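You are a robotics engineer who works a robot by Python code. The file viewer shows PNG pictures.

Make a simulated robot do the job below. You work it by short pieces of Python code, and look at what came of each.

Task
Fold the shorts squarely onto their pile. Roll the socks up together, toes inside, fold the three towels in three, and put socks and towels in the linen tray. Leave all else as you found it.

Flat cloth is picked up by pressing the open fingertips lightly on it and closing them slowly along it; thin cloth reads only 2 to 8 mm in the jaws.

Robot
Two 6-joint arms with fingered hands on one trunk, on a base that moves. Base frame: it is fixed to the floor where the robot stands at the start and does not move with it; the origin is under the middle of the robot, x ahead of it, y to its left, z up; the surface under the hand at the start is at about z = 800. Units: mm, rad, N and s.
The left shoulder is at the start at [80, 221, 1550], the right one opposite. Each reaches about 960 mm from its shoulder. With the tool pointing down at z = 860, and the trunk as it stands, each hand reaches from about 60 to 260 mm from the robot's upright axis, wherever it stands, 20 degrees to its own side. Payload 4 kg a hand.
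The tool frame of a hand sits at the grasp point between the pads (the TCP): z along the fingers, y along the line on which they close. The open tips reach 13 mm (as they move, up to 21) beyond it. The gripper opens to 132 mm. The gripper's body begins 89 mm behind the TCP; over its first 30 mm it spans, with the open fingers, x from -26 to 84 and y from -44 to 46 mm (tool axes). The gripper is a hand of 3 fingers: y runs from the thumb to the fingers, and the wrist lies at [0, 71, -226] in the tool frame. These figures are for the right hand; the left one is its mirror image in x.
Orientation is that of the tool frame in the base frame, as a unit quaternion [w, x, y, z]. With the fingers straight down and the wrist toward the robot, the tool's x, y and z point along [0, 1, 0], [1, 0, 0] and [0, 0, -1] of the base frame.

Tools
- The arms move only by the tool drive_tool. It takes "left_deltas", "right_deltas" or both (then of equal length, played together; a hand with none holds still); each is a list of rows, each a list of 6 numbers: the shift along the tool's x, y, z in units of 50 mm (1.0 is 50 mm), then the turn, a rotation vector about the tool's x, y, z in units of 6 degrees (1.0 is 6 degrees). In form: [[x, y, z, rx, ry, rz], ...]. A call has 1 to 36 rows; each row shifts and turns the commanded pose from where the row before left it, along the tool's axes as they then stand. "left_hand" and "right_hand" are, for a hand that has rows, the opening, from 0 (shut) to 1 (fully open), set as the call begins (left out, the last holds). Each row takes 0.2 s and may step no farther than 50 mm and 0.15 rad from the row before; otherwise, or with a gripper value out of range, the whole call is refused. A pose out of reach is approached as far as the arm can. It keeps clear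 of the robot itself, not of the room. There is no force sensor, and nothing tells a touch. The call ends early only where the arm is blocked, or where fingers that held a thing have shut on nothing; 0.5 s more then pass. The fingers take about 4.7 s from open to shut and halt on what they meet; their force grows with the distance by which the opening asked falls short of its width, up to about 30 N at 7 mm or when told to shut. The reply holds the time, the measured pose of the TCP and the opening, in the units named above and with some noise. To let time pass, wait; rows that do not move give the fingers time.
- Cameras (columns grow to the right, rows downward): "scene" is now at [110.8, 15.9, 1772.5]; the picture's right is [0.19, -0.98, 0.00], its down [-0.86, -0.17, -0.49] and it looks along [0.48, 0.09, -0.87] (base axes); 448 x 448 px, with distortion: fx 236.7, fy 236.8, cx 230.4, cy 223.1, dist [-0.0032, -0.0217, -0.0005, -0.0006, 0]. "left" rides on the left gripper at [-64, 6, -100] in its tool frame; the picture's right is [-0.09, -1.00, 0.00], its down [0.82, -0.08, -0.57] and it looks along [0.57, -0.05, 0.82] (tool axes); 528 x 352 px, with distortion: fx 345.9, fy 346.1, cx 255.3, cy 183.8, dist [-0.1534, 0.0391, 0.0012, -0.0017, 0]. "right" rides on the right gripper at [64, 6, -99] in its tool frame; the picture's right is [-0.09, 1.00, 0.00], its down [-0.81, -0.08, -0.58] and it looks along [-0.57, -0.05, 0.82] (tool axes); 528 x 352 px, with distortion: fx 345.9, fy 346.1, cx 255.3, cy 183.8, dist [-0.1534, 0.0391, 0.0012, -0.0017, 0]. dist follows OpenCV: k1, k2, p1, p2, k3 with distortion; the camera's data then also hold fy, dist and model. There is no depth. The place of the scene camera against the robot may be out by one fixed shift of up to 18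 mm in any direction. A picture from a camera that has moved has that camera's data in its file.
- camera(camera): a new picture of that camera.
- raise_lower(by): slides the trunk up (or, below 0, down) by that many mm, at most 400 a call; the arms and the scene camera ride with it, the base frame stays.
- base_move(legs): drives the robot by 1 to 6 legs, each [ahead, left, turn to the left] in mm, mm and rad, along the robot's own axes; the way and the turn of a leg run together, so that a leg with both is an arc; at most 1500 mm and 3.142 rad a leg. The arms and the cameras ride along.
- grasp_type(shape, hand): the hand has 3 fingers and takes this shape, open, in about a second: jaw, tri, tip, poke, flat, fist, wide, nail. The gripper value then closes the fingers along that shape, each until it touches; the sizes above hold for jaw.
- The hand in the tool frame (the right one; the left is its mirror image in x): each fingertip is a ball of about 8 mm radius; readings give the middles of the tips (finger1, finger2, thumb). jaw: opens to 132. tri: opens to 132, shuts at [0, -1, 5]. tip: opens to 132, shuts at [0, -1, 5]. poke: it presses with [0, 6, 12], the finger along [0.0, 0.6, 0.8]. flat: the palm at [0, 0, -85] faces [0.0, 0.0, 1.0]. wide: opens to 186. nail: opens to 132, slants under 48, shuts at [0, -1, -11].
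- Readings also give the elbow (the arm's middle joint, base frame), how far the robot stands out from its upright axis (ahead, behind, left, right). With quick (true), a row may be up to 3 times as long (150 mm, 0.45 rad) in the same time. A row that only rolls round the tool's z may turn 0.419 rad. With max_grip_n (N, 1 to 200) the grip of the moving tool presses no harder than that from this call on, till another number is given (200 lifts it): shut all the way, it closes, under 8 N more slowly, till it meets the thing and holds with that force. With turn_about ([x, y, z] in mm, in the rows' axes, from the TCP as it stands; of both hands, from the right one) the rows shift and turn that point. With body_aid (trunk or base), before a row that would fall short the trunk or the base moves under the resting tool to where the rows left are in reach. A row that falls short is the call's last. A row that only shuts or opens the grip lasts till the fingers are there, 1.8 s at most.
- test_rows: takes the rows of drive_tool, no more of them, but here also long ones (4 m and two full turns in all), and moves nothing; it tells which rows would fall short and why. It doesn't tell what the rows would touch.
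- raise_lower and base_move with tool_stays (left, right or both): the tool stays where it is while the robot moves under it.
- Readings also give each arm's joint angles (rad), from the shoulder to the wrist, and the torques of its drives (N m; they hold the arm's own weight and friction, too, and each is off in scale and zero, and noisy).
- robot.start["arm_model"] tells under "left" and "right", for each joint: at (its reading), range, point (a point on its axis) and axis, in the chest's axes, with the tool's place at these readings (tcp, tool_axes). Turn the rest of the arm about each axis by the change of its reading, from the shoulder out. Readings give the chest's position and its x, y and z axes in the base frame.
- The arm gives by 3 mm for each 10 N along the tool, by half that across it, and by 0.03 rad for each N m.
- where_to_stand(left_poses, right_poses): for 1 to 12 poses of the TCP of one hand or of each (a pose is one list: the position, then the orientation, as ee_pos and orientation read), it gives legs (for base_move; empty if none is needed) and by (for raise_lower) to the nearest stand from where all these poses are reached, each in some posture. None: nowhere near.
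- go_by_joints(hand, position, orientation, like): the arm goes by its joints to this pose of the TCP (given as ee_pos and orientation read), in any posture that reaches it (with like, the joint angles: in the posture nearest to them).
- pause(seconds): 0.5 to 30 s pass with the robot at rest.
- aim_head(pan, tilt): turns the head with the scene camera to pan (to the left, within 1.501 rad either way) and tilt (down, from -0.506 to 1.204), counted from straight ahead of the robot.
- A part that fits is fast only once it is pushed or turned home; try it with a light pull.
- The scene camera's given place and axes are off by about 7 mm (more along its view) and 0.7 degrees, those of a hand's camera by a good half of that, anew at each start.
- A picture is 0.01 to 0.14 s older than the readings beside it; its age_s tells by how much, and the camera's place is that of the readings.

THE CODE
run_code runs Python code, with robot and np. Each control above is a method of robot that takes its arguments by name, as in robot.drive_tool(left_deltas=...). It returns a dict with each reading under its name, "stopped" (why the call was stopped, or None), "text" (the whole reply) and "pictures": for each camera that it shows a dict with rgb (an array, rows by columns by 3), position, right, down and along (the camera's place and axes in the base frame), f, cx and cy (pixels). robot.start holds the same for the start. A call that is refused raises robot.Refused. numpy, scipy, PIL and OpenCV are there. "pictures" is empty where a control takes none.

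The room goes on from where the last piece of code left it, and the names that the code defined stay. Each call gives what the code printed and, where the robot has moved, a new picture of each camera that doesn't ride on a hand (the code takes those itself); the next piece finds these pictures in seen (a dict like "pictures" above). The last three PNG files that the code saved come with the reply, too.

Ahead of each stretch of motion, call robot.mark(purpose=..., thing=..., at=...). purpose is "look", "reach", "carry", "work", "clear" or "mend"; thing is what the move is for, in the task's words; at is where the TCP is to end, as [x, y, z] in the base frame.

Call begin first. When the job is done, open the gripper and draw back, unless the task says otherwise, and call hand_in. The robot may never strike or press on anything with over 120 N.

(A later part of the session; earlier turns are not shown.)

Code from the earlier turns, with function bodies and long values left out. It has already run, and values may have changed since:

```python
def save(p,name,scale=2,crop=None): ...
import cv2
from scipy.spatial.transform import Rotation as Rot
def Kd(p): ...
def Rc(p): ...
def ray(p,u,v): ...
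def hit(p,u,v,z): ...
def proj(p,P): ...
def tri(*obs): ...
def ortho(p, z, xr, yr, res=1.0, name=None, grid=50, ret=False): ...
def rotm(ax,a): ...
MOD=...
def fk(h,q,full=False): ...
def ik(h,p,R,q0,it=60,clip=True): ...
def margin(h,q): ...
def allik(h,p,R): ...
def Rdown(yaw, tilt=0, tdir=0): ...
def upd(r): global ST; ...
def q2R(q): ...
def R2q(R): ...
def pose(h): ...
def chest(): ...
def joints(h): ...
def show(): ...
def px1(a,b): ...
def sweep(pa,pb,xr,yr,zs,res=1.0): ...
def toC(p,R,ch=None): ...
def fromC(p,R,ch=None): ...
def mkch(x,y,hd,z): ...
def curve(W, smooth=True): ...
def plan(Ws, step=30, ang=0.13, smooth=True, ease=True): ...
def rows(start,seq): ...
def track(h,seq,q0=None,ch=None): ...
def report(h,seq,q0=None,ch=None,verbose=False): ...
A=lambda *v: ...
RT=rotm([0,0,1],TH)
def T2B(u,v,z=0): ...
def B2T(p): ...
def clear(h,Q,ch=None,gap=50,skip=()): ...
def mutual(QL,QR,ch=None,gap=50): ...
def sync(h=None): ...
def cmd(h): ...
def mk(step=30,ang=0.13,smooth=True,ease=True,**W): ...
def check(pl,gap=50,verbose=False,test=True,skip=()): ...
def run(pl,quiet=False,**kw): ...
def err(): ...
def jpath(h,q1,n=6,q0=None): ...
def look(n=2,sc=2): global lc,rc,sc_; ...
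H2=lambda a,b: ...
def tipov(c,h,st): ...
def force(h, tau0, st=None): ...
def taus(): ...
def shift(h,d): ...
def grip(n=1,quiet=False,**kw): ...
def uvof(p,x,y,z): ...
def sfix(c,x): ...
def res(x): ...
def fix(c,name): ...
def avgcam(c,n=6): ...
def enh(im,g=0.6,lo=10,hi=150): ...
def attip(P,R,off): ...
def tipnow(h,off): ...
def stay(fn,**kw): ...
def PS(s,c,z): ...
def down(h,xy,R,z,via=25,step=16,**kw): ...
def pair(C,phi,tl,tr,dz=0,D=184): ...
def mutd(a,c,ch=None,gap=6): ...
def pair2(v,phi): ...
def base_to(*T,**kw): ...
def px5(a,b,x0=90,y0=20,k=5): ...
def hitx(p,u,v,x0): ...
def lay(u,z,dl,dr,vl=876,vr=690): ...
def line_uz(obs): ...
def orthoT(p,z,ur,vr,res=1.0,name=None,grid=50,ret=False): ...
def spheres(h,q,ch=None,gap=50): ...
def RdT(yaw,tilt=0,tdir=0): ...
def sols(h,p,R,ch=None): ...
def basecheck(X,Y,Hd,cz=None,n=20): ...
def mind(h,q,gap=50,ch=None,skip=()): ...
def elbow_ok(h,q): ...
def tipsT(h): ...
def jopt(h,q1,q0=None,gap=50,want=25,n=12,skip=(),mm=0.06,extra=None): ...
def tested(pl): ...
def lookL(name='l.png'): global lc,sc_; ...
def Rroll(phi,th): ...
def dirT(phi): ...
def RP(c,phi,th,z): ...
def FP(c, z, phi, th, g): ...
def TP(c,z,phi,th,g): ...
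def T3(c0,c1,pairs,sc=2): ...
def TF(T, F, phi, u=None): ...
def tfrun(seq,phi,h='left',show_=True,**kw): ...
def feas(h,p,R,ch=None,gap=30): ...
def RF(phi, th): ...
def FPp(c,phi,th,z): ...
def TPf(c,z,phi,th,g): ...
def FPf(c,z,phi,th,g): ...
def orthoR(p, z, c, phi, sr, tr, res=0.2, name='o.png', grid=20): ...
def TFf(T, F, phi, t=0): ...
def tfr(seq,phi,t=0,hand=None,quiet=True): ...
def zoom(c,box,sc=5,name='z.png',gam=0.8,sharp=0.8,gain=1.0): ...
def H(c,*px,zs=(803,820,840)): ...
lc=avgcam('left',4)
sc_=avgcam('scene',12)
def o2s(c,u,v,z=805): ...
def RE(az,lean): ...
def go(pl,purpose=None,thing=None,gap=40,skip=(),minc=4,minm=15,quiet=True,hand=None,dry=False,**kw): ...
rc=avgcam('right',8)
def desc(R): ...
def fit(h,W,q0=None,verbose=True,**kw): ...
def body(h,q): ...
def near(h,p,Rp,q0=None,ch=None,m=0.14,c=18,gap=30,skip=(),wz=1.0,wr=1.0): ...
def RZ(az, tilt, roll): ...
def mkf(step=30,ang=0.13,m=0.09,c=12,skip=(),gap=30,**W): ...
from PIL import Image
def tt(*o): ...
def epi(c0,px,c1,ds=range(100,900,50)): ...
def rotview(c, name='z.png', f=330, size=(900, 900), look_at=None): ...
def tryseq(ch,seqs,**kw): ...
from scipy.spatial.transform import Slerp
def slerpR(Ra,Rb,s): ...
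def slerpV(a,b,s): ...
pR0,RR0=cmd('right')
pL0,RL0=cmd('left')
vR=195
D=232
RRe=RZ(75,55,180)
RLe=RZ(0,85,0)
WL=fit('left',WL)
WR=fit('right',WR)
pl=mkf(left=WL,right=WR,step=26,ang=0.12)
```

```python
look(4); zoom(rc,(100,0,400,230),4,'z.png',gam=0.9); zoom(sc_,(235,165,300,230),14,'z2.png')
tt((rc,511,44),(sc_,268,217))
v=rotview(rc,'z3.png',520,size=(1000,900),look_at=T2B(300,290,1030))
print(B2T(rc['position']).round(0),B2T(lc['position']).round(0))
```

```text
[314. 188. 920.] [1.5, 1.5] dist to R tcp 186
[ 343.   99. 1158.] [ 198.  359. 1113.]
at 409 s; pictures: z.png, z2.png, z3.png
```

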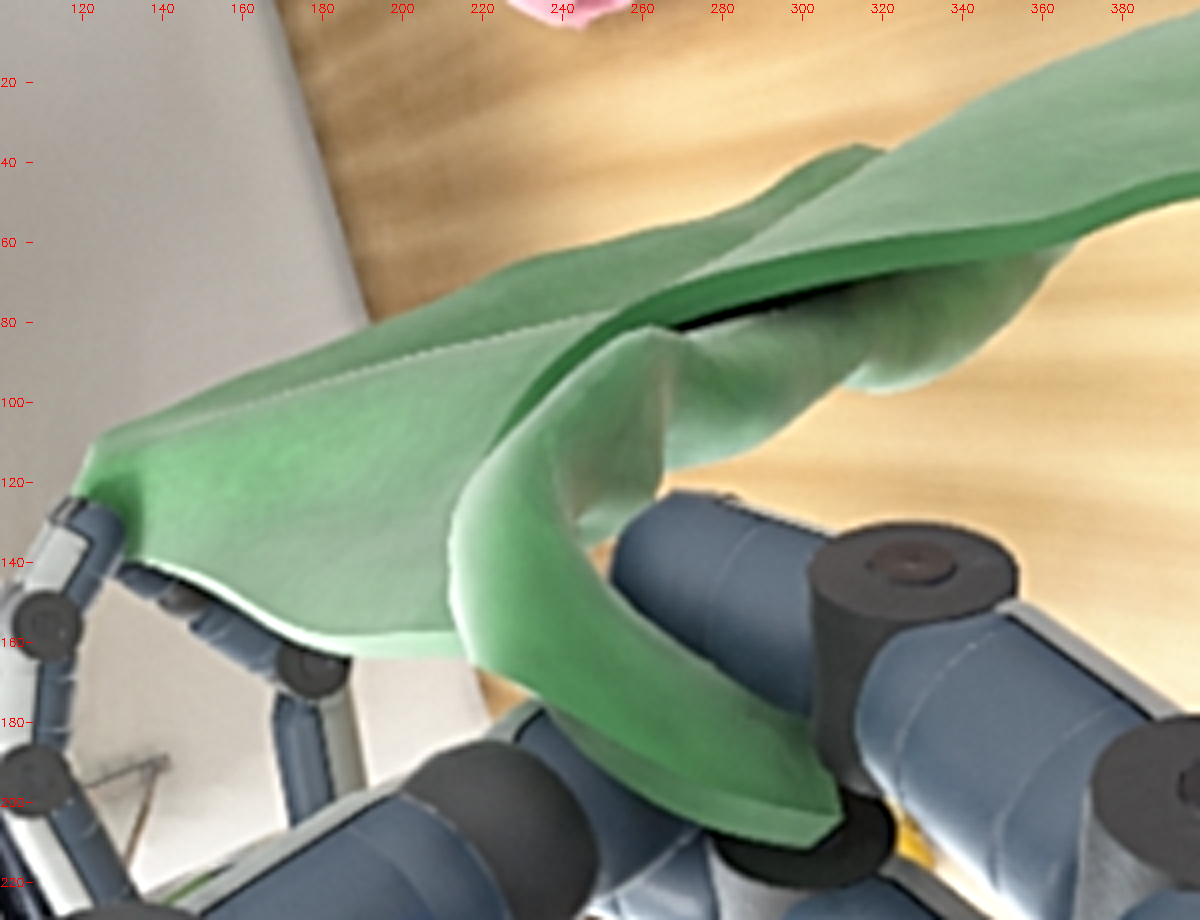

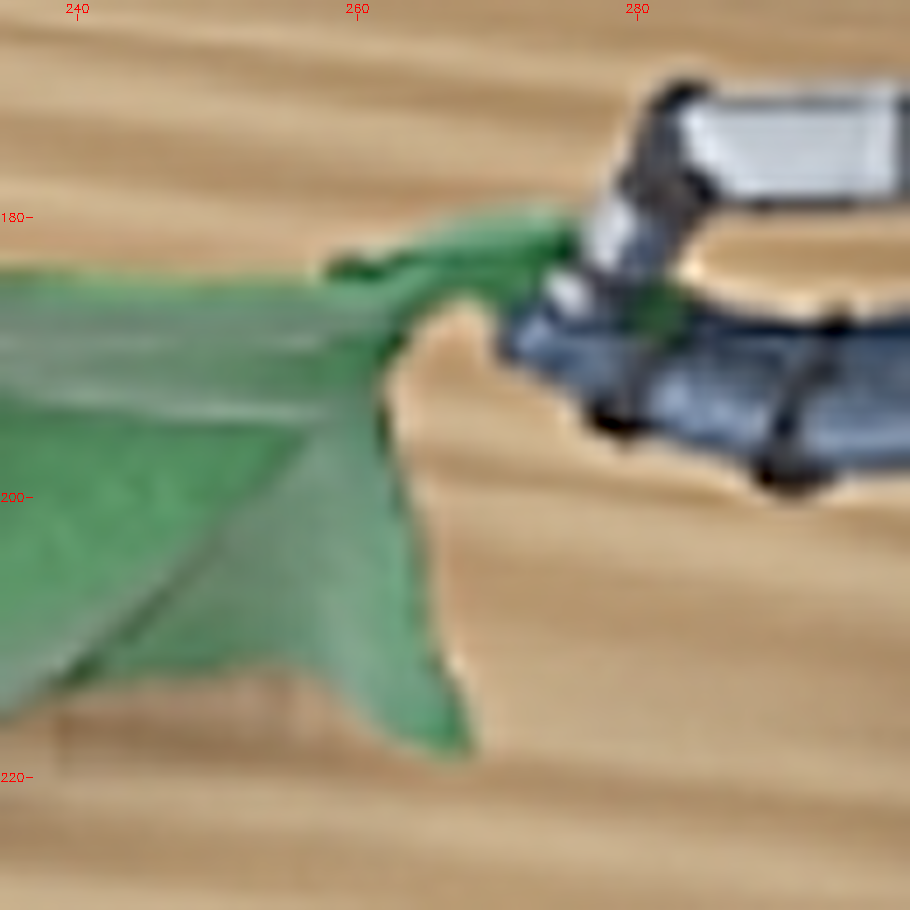

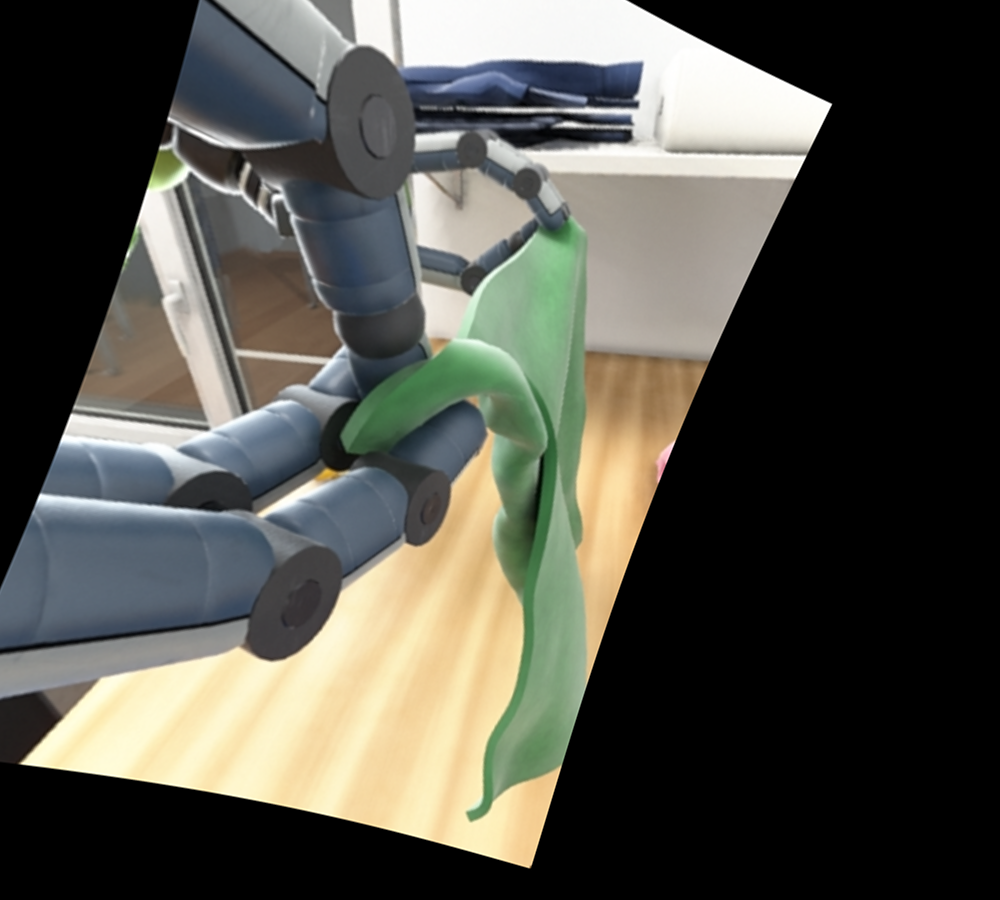

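```python
e2t=A(0.45,-0.9,0); e2t/=np.linalg.norm(e2t)
print(MOD['right']['rng'])
for ch in [None,mkch(196,-124,0.3,1500),mkch(196,-124,0.3,1580)]:
  print(ch[0] if ch else None)
  for az,tilt,roll in [(75,55,140),(75,55,120),(90,60,120),(90,60,90),(75,75,120),(90,80,110),(60,80,120)]:
    q,R2,a,e=near('right',T2B(298,190,1090),RZ(az,tilt,roll),joints('right'),ch,m=0.08)
    print(' ',(az,tilt,roll),'dev %.0f'%a,desc(R2),q.round(2),'e1',(RT.T@R2[:,2]).round(2),'e2',(RT.T@R2@e2t).round(2),'clr %.0f'%mind('right',q,10,ch))
```

```text
[[-1.87  1.87]
 [-1.15  2.16]
 [ 0.03  2.57]
 [-2.86  2.86]
 [-2.01  2.01]
 [-3.    3.  ]]
None
  (75, 55, 140) dev 0 z az 75 tilt 55 | y az 199 el -39 [ 0.09  0.04  2.04  1.25 -1.12  2.72] e1 [ 0.21  0.79 -0.57] e2 [ 0.95 -0.02  0.33] clr 161
  (75, 55, 120) dev 9 z az 74 tilt 59 | y az 186 el -33 [ 0.08 -0.01  2.07  1.17 -1.01  2.92] e1 [ 0.24  0.83 -0.51] e2 [ 0.97 -0.17  0.19] clr 165
  (90, 60, 120) dev 2 z az 90 tilt 61 | y az 197 el -28 [ 0.12  0.14  1.9   1.31 -1.25  2.92] e1 [ 0.01  0.87 -0.49] e2 [1.   0.04 0.09] clr 146
  (90, 60, 90) dev 30 z az 83 tilt 71 | y az 184 el -28 [ 0.13  0.04  1.9   1.43 -1.06  2.92] e1 [ 0.12  0.94 -0.32] e2 [ 0.99 -0.1   0.06] clr 139
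  (75, 75, 120) dev 0 z az 75 tilt 75 | y az 174 el -29 [ 0.11 -0.05  1.96  1.45 -0.89  2.91] e1 [ 0.25  0.93 -0.26] e2 [ 0.97 -0.24  0.06] clr 135
  (90, 80, 110) dev 5 z az 90 tilt 82 | y az 183 el -24 [ 0.15  0.08  1.74  1.62 -1.12  2.92] e1 [ 0.01  0.99 -0.14] e2 [ 1.   -0.01 -0.03] clr 114
  (60, 80, 120) dev 0 z az 60 tilt 80 | y az 156 el -30 [ 0.02 -0.21  2.04  1.48 -0.52  2.83] e1 [ 0.49  0.85 -0.17] e2 [ 0.87 -0.49  0.06] clr 116
[ 196. -124. 1500.]
  (75, 55, 140) dev 0 z az 75 tilt 55 | y az 199 el -39 [ 0.09 -0.02  1.85  1.38 -1.06  2.44] e1 [ 0.21  0.79 -0.57] e2 [ 0.95 -0.02  0.33] clr 196
  (75, 55, 120) dev 0 z az 75 tilt 55 | y az 183 el -24 [ 0.05 -0.05  1.93  1.1  -0.94  2.9 ] e1 [ 0.21  0.79 -0.57] e2 [ 0.97 -0.22  0.05] clr 188
  (90, 60, 120) dev 0 z az 90 tilt 60 | y az 196 el -26 [ 0.11  0.08  1.72  1.36 -1.19  2.72] e1 [ 0.    0.87 -0.5 ] e2 [1.   0.03 0.05] clr 180
  (90, 60, 90) dev 19 z az 86 tilt 67 | y az 184 el -18 [ 0.12  0.03  1.74  1.34 -1.07  2.92] e1 [ 0.06  0.92 -0.39] e2 [ 0.99 -0.11 -0.12] clr 163
  (75, 75, 120) dev 0 z az 75 tilt 75 | y az 174 el -29 [ 0.11 -0.08  1.73  1.65 -0.88  2.59] e1 [ 0.25  0.93 -0.26] e2 [ 0.97 -0.24  0.06] clr 134
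  (90, 80, 110) dev 0 z az 90 tilt 80 | y az 184 el -20 [ 0.15  0.07  1.54  1.64 -1.12  2.77] e1 [ 0.    0.98 -0.17] e2 [ 0.99 -0.02 -0.11] clr 125
  (60, 80, 120) dev 0 z az 60 tilt 80 | y az 156 el -30 [ 0.02 -0.22  1.8   1.9  -0.55  2.35] e1 [ 0.49  0.85 -0.17] e2 [ 0.87 -0.49  0.06] clr 119
[ 196. -124. 1580.]
  (75, 55, 140) dev 0 z az 75 tilt 55 | y az 199 el -39 [ 0.09 -0.03  1.62  1.51 -1.03  2.18] e1 [ 0.21  0.79 -0.57] e2 [ 0.95 -0.02  0.33] clr 195
  (75, 55, 120) dev 0 z az 75 tilt 55 | y az 183 el -24 [ 0.05 -0.07  1.71  1.27 -0.85  2.63] e1 [ 0.21  0.79 -0.57] e2 [ 0.97 -0.22  0.05] clr 188
  (90, 60, 120) dev 0 z az 90 tilt 60 | y az 196 el -26 [ 0.11  0.08  1.49  1.46 -1.15  2.47] e1 [ 0.    0.87 -0.5 ] e2 [1.   0.03 0.05] clr 180
  (90, 60, 90) dev 9 z az 89 tilt 64 | y az 183 el -8 [ 0.1   0.04  1.56  1.25 -1.03  2.92] e1 [ 0.02  0.9  -0.44] e2 [ 0.95 -0.15 -0.27] clr 167
  (75, 75, 120) dev 0 z az 75 tilt 75 | y az 174 el -29 [ 0.11 -0.05  1.46  1.83 -0.92  2.29] e1 [ 0.25  0.93 -0.26] e2 [ 0.97 -0.24  0.06] clr 135
  (90, 80, 110) dev 0 z az 90 tilt 80 | y az 184 el -20 [ 0.15  0.11  1.25  1.76 -1.16  2.5 ] e1 [ 0.    0.98 -0.17] e2 [ 0.99 -0.02 -0.11] clr 126
  (60, 80, 120) dev 0 z az 60 tilt 80 | y az 156 el -29 [ 0.02 -0.17  1.53  2.2  -0.66  1.99] e1 [ 0.49  0.85 -0.17] e2 [ 0.87 -0.49  0.06] clr 124
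at 409 s; pictures: none, as the robot has not moved
```

```python
pl=mkf(right=[(T2B(298,190,1095),RZ(76,72,124))],left=[(T2B(298,428,1095),cmd('left')[1])],ang=0.14,m=0.07)
go(pl,'work','towels')
look(1)
```

```text
right n9 err 0.000 margin 0.13 clear 143@4; left n9 err 0.000 margin 0.14 clear 108@8
  mutual (147, 'hand7', 'tip', 8)
at 412 s; pictures: scene, hands.png
```

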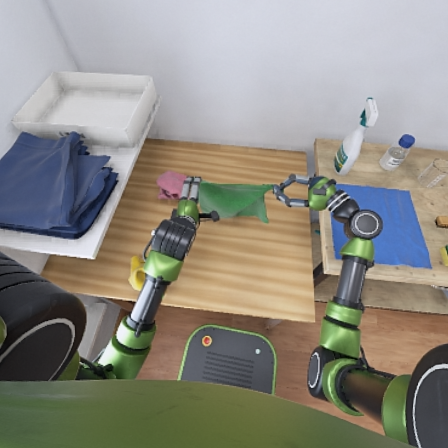

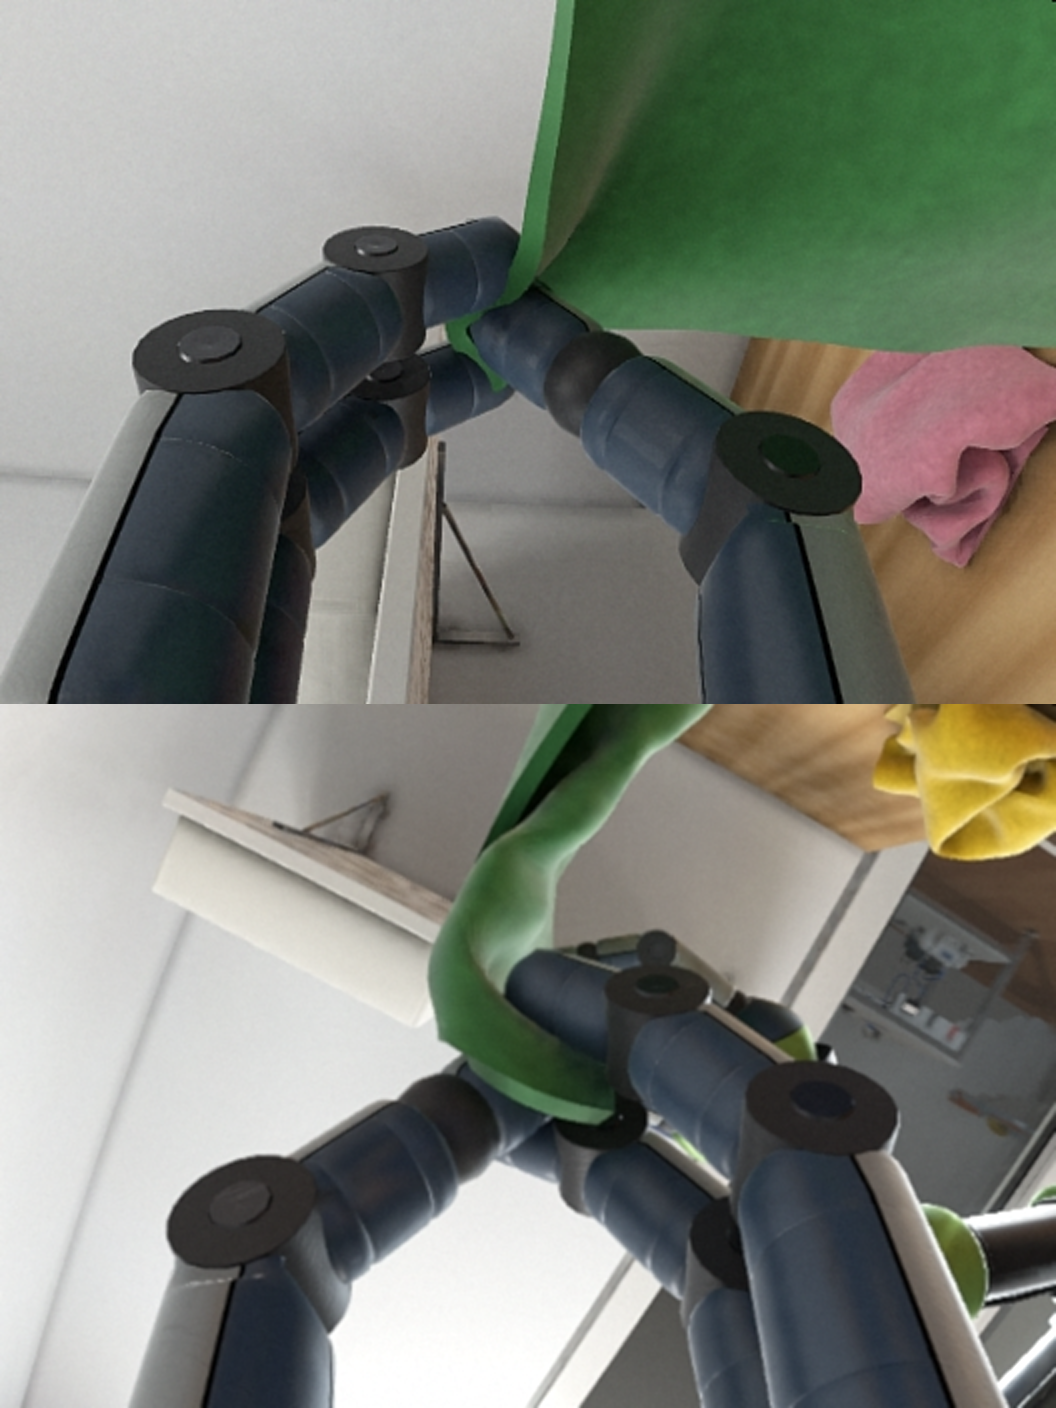

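```python
look(4); zoom(rc,(160,0,400,230),4,'z.png',gam=0.7); zoom(sc_,(180,160,300,240),9,'z2.png')
v=rotview(rc,'z3.png',520,size=(900,800),look_at=T2B(300,290,1060))
print(B2T(rc['position']).round(0),B2T(lc['position']).round(0))
```

```text
[ 305.   76. 1069.] [ 199.  360. 1102.]
at 412 s; pictures: z.png, z2.png, z3.png
```

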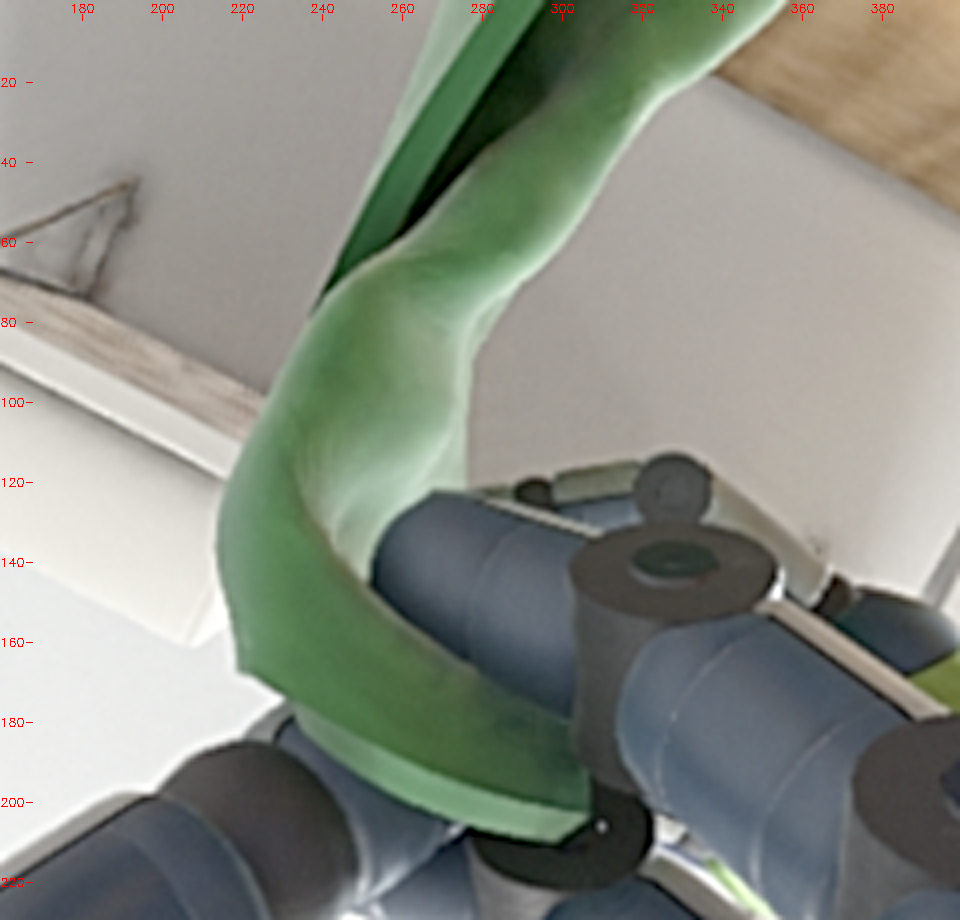

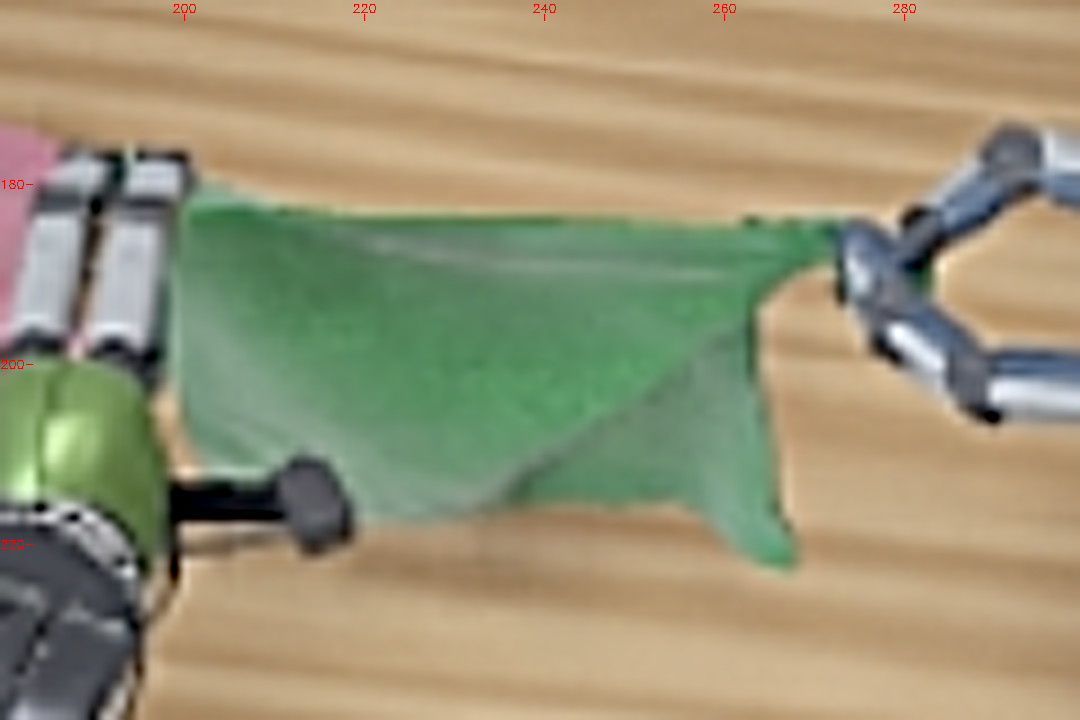

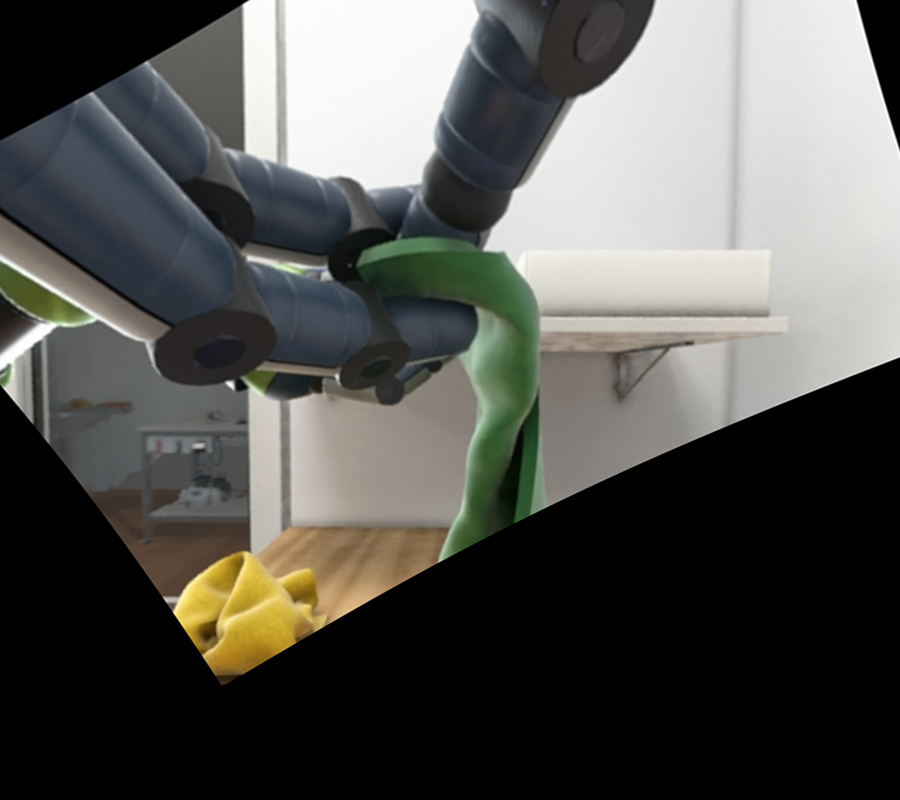

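```python
for az,tilt,roll in [(90,25,110),(90,35,120),(90,15,130),(90,0,135),(45,20,180),(20,30,180),(0,30,200)]:
    q,R2,a,e=near('right',T2B(298,200,1095),RZ(az,tilt,roll),joints('right'),None,m=0.09)
    print(' ',(az,tilt,roll),'dev %.0f'%a,desc(R2),q.round(2),'x',(RT.T@R2[:,0]).round(2))
zoom(lc,(0,0,528,352),2,'z.png')
```

```text
(90, 25, 110) dev 20 z az 76 tilt 27 | y az 215 el -21 [-0.1   0.22  2.14  0.71 -1.46  2.91] x [ 0.63 -0.73 -0.28]
  (90, 35, 120) dev 10 z az 85 tilt 37 | y az 212 el -24 [-0.02  0.21  2.06  0.93 -1.41  2.91] x [ 0.63 -0.64 -0.44]
  (90, 15, 130) dev 0 z az 89 tilt 15 | y az 219 el -10 [-0.18  0.33  2.08  0.57 -1.66  2.91] x [ 0.65 -0.74 -0.2 ]
  (90, 0, 135) dev 0 z az 79 tilt 0 | y az 225 el -0 [-0.3   0.39  2.05  0.35 -1.8   2.79] x [ 0.71 -0.71 -0.  ]
  (45, 20, 180) dev 0 z az 45 tilt 20 | y az 225 el -20 [-0.2   0.2   2.21  0.55 -1.48  2.72] x [ 0.71 -0.71 -0.  ]
  (20, 30, 180) dev 8 z az 24 tilt 32 | y az 209 el -32 [-0.3   0.    2.33  0.25 -1.09  2.91] x [ 0.46 -0.89  0.04]
  (0, 30, 200) dev 8 z az 4 tilt 31 | y az 212 el -28 [-0.42  0.03  2.32  0.   -1.15  2.91] x [ 0.42 -0.88  0.21]
at 412 s; pictures: z.png
```

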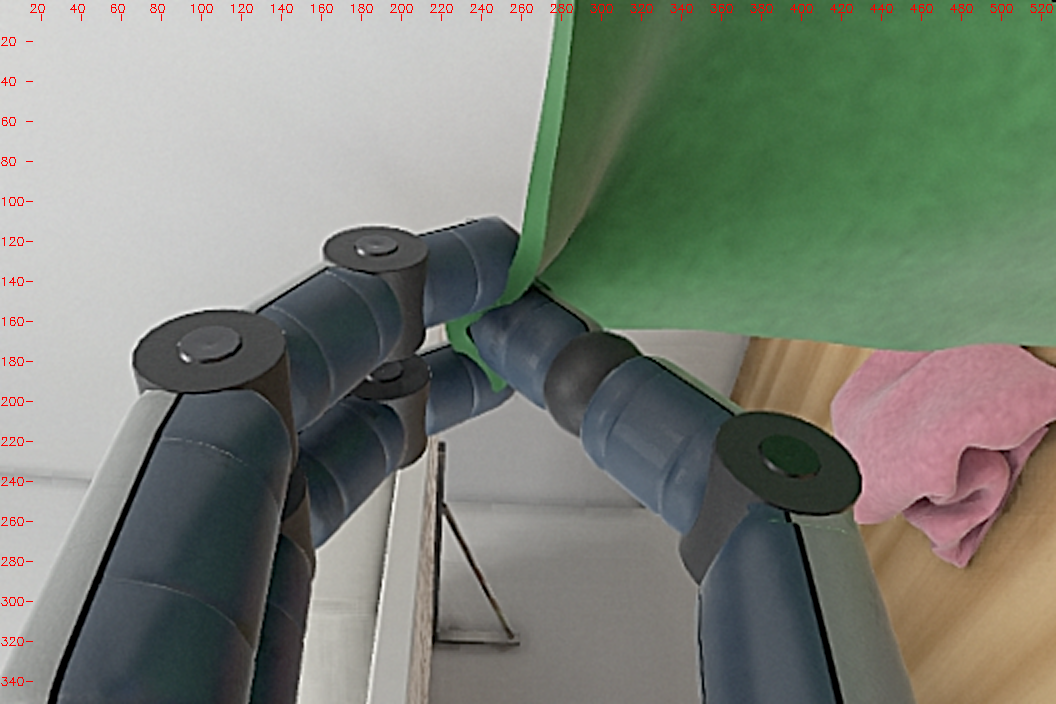

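```python
pl=mkf(right=[(T2B(298,199,1100),RZ(90,0,137))],ang=0.14,m=0.07)
go(pl,'work','towels')
look(1)
```

```text
right n11 err 0.000 margin 0.07 clear 151@0
  mutual (148, 'hand7', 'tip', 0)
at 415 s; pictures: scene, hands.png
```

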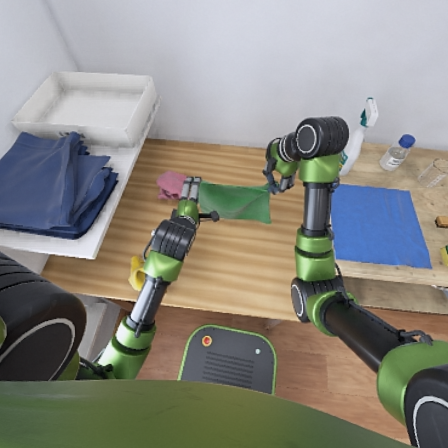

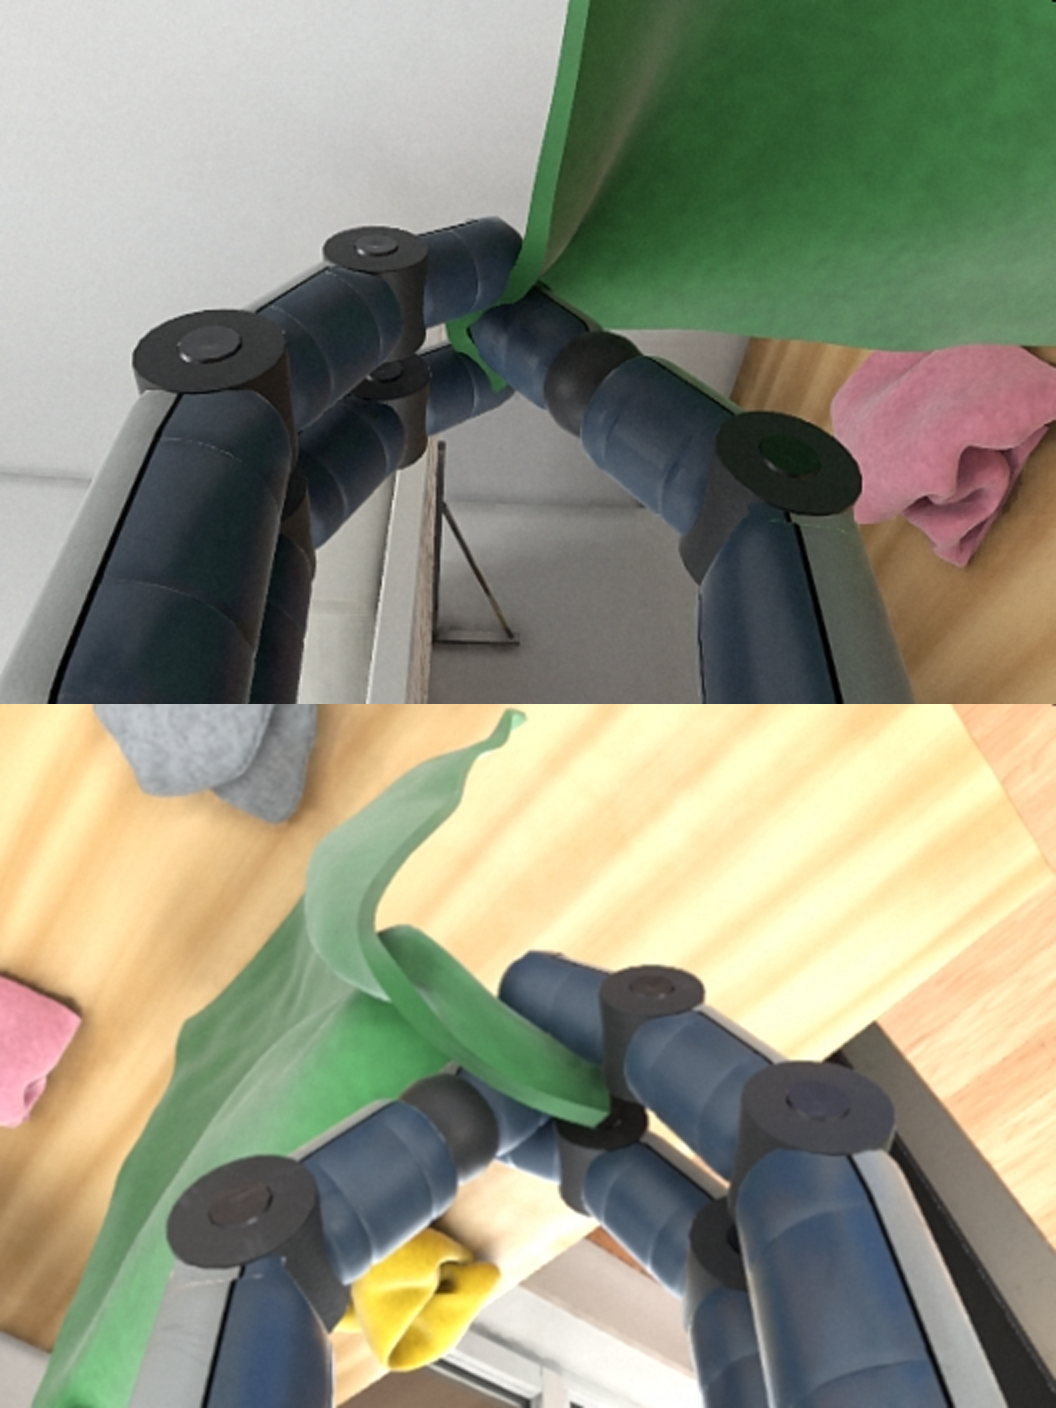

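```python
look(4); zoom(sc_,(180,150,310,240),8,'z2.png')
```

```text
at 415 s; pictures: hands.png, z2.png
```

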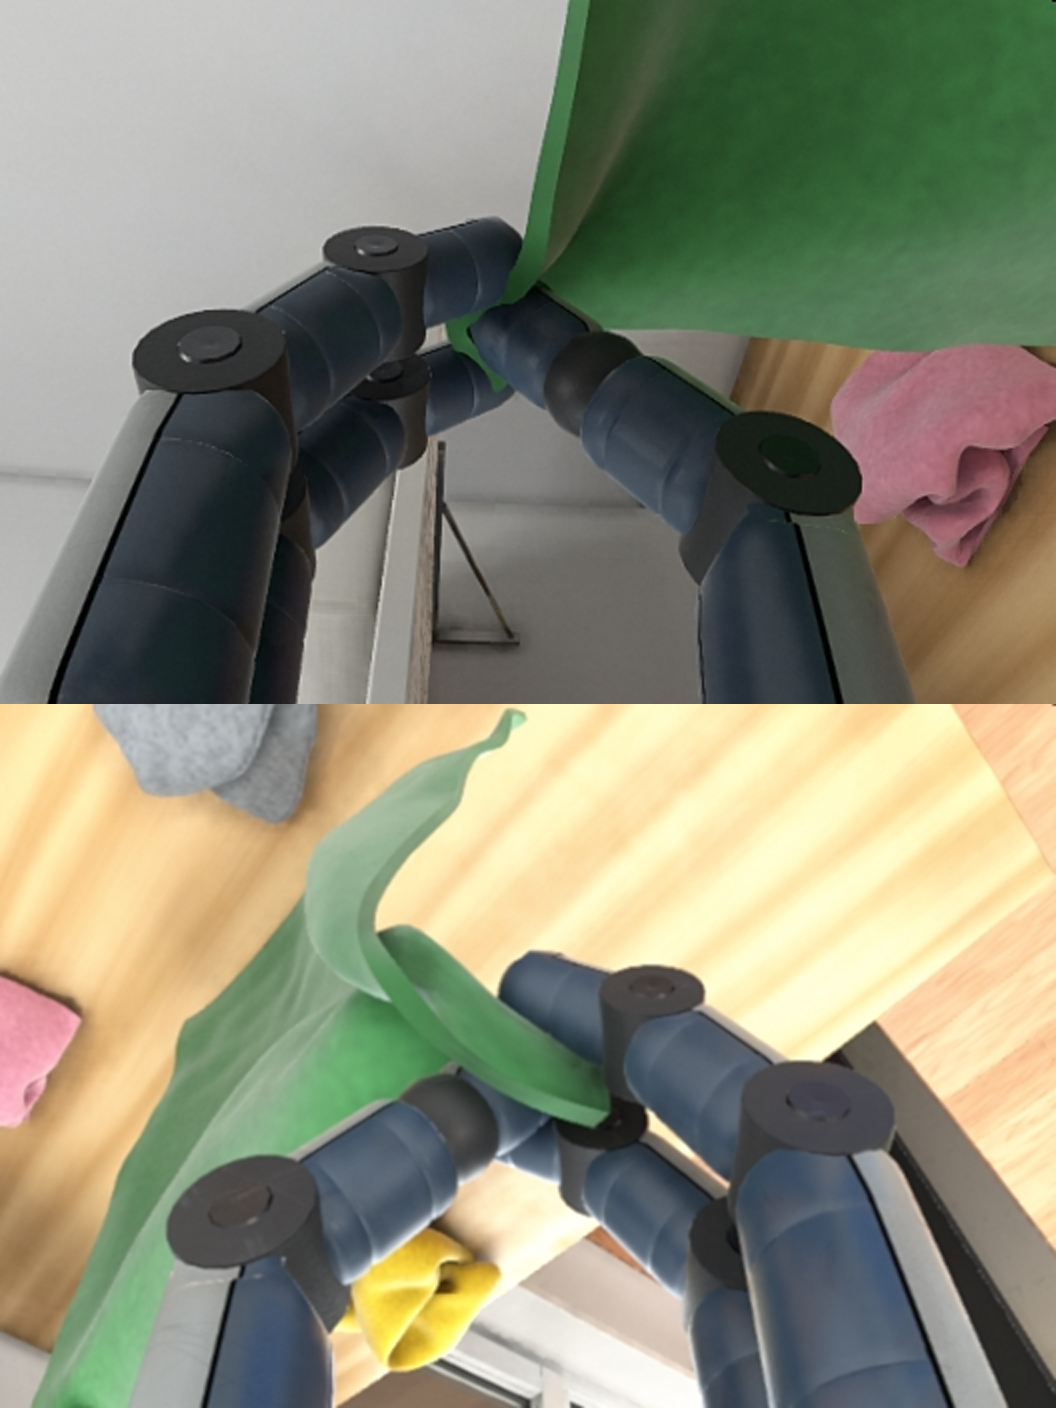

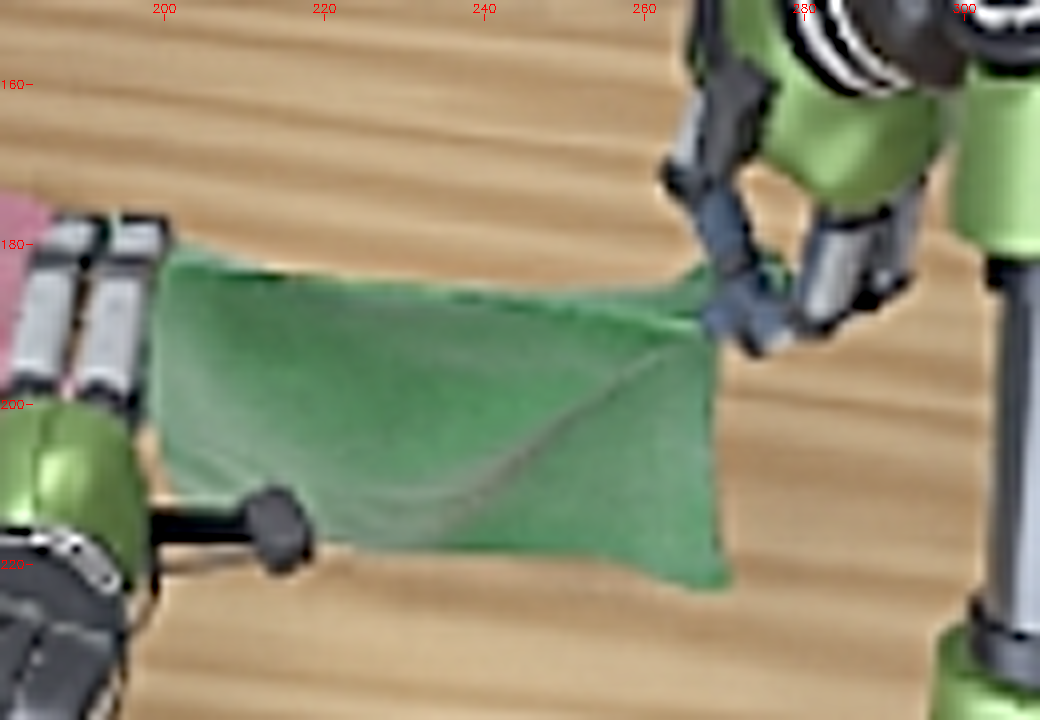

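```python
zoom(rc,(0,0,320,352),3,'z.png')
tt((rc,259,5),(sc_,270,222.7))
print('ray to rc(93,157)'); epi(rc,(93,157),sc_,range(330,480,20))
print('bottom edge scene rays'); H(sc_,(255,219.5),(240,218.5),(222,217.5),zs=(840,855,870,885,950))
print(B2T(rc['position']))
try:
    import numba; print('numba',numba.__version__)
except Exception as e: print(e)
```

```text
[318. 176. 878.] [0.1, 0.1] dist to R tcp 225
ray to rc(93,157)
330 [352. 358. 941.] [222. 200.] 231
350 [353. 371. 925.] [218. 202.] 250
370 [353. 383. 910.] [215. 204.] 270
390 [353. 396. 894.] [212. 206.] 289
410 [354. 409. 879.] [209. 208.] 309
430 [354. 421. 863.] [206. 210.] 329
450 [355. 434. 848.] [203. 211.] 348
470 [355. 446. 832.] [201. 213.] 368
bottom edge scene rays
(255, 219.5) [[347.0, 230.0, 840.0], [338.0, 230.0, 855.0], [329.0, 231.0, 870.0], [320.0, 232.0, 885.0], [282.0, 235.0, 950.0]]
(240, 218.5) [[344.0, 288.0, 840.0], [335.0, 288.0, 855.0], [326.0, 287.0, 870.0], [318.0, 287.0, 885.0], [280.0, 286.0, 950.0]]
(222, 217.5) [[340.0, 358.0, 840.0], [331.0, 356.0, 855.0], [322.0, 355.0, 870.0], [314.0, 353.0, 885.0], [276.0, 346.0, 950.0]]
[ 345.59  150.88 1197.47]
No module named 'numba'
at 415 s; pictures: z.png
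```

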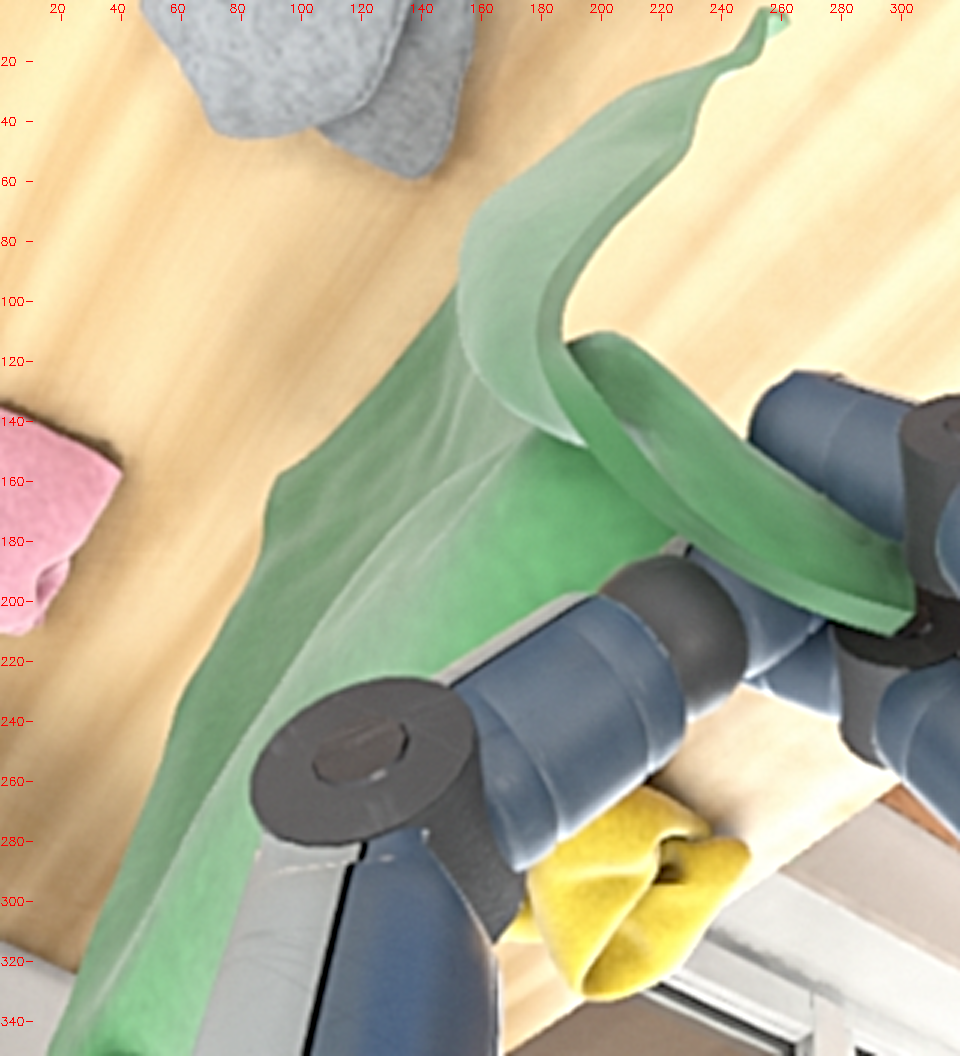

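```python
def simfold(path,L=248,Lg=16,mu=0.4,muc=0.5,t=3.5,ds=5.0,th0=None,kth=0.0,state=None,stepmm=3.0):
    N=int(round(L/ds)); ds=L/N; Bs=Lg**3; kc=400.
    th=np.full(N,-np.pi/2) if state is None else state.copy()
    tri_=np.tril(np.ones((N,N)))
    Dm=np.diff(np.eye(N),axis=0); Kb=Bs/ds*Dm.T@Dm
    def pos(th,h): return h+np.cumsum(ds*np.c_[np.cos(th),np.sin(th)],0)
    P=np.array(path,float); H_=[P[0]]; keep=[0]
    for a,b in zip(P[:-1],P[1:]):
        n=max(1,int(np.ceil(np.linalg.norm(b-a)/stepmm))); H_+=[a+(b-a)*k/n for k in range(1,n+1)]; keep.append(len(H_)-1)
    I,Jj=np.meshgrid(np.arange(N),np.arange(N-1),indexing='ij'); far=(I<Jj-3)
    Xp=pos(th,H_[0]); out=[]; Nf=np.zeros(N); Ns=np.zeros(N)
    for k,h in enumerate(H_):
        for it in range(14):
            X=pos(th,h); Jx=tri_*(-ds*np.sin(th)); Jz=tri_*(ds*np.cos(th))
            F=np.zeros((N,2)); F[:,1]=ds   # dE/dX
            Hs=Kb.copy(); g=Kb@th
            pen=np.maximum(0,t/2-X[:,1]); F[:,1]-=kc*pen; a=(t/2-X[:,1])>-0.0
            Hs+=kc*Jz[a].T@Jz[a]; Nf=0.6*Nf+0.4*np.minimum(kc*pen,200)
            s=X[:,0]-Xp[:,0]; w=mu*Nf/np.sqrt(s*s+0.02**2)+0.02; F[:,0]+=w*s; Hs+=(Jx.T*w)@Jx
            F[:,1]+=0.02*(X[:,1]-Xp[:,1]); Hs+=0.02*Jz.T@Jz
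            E=X[1:]-X[:-1]; Dv=X[:,None]-X[None,:-1]; al=np.clip((Dv*E).sum(-1)/ds**2,0,1); Dv=Dv-al[...,None]*E; dd=np.linalg.norm(Dv,axis=-1); dd[~far]=1e3
            jb=dd.argmin(1); Nn=np.zeros(N)
            for i in np.nonzero(dd.min(1)<t+0.5)[0]:
                j=jb[i]; b=al[i,j]; n=Dv[i,j]/max(dd[i,j],1e-6)
                if n[1]<-0.3 and abs(E[j,0])>0.8*ds and X[j,1]<14: n=-n; p_=t+dd[i,j]
                else: p_=t-dd[i,j]
                c=np.zeros(N); c[i]=1; c[j]-=1-b; c[j+1]-=b; cx,cz=c@Jx,c@Jz
                if p_>0:
                    jn=n[0]*cx+n[1]*cz; Hs+=kc/4*np.outer(jn,jn); F-=kc/4*p_*np.outer(c,n); Nn[i]=min(kc/4*p_,100)
                tt_=np.array([n[1],-n[0]]); s=(c@(X-Xp))@tt_; w=muc*Ns[i]/np.sqrt(s*s+0.02**2); jt=tt_[0]*cx+tt_[1]*cz
                Hs+=w*np.outer(jt,jt); F+=w*s*np.outer(c,tt_)
            Ns=0.6*Ns+0.4*Nn
            g=g+Jx.T@F[:,0]+Jz.T@F[:,1]
            Fs=np.cumsum(F[::-1],0)[::-1]; Hs+=np.diag(np.maximum(0,-ds*(Fs[:,0]*np.cos(th)+Fs[:,1]*np.sin(th))))
            if th0 is not None: g[0]+=kth*Bs/ds*(th[0]-th0); Hs[0,0]+=kth*Bs/ds
            d=-np.linalg.solve(Hs+1.0*np.eye(N),g); m=np.abs(np.c_[Jx@d,Jz@d]).max(); th=th+d*min(1,1.5/max(m,1e-9))
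        Xp=pos(th,h)
        if k in keep: out.append(np.vstack([h,Xp]))
    return out,th
def drawsims(sims,name='sim.png',ur=(170,420),zr=270,sc=2):
    W=int((ur[1]-ur[0])*sc); im=np.full((zr*sc+10,W*len(sims),3),255,np.uint8)
    for k,out in enumerate(sims):
        for u in range(ur[0]//50*50+50,ur[1],50): x=int((u-ur[0])*sc+k*W); cv2.line(im,(x,0),(x,zr*sc),(230,230,230)); cv2.putText(im,str(u),(x-12,12),0,0.4,(0,0,0))
        for i,X in enumerate(out):
            pts=np.c_[(X[:,0]-ur[0])*sc+k*W,(zr-X[:,1])*sc].astype(np.int32); last=i==len(out)-1
            cv2.polylines(im,[pts],False,(200,0,0) if last else (0,100+15*i,200-15*i),2 if last else 1,cv2.LINE_AA)
    Image.fromarray(im).save(name)
def zinfo(X):
    du=np.diff(X[:,0]); k=[i+1 for i in range(len(du)-1) if du[i]*du[i+1]<0]
    return 'free %.0f'%X[-1,0],[(round(X[i,0]),round(X[i,1]),round((len(X)-1-i)*np.linalg.norm(X[1]-X[0]))) for i in k]
import time; t0=time.time()
path=[(345,262),(310,235),(240,168),(245,155),(290,135),(335,100),(345,80),(325,70),(290,55),(265,25)]
sims=[]
for Lg,mu in [(12,0.4),(17,0.4),(17,0.2)]:
    o,_=simfold(path,Lg=Lg,mu=mu); sims.append(o); print(Lg,mu,zinfo(o[-1]),time.time()-t0)
drawsims(sims)
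```

```text
12 0.4 ('free 327', [(327, 10, 174), (245, 6, 84)]) 1.136859655380249
17 0.4 ('free 332', [(330, 13, 174), (251, 9, 84)]) 2.1261067390441895
17 0.2 ('free 333', [(329, 12, 174), (251, 8, 84)]) 3.0962045192718506
at 415 s; pictures: sim.png
```

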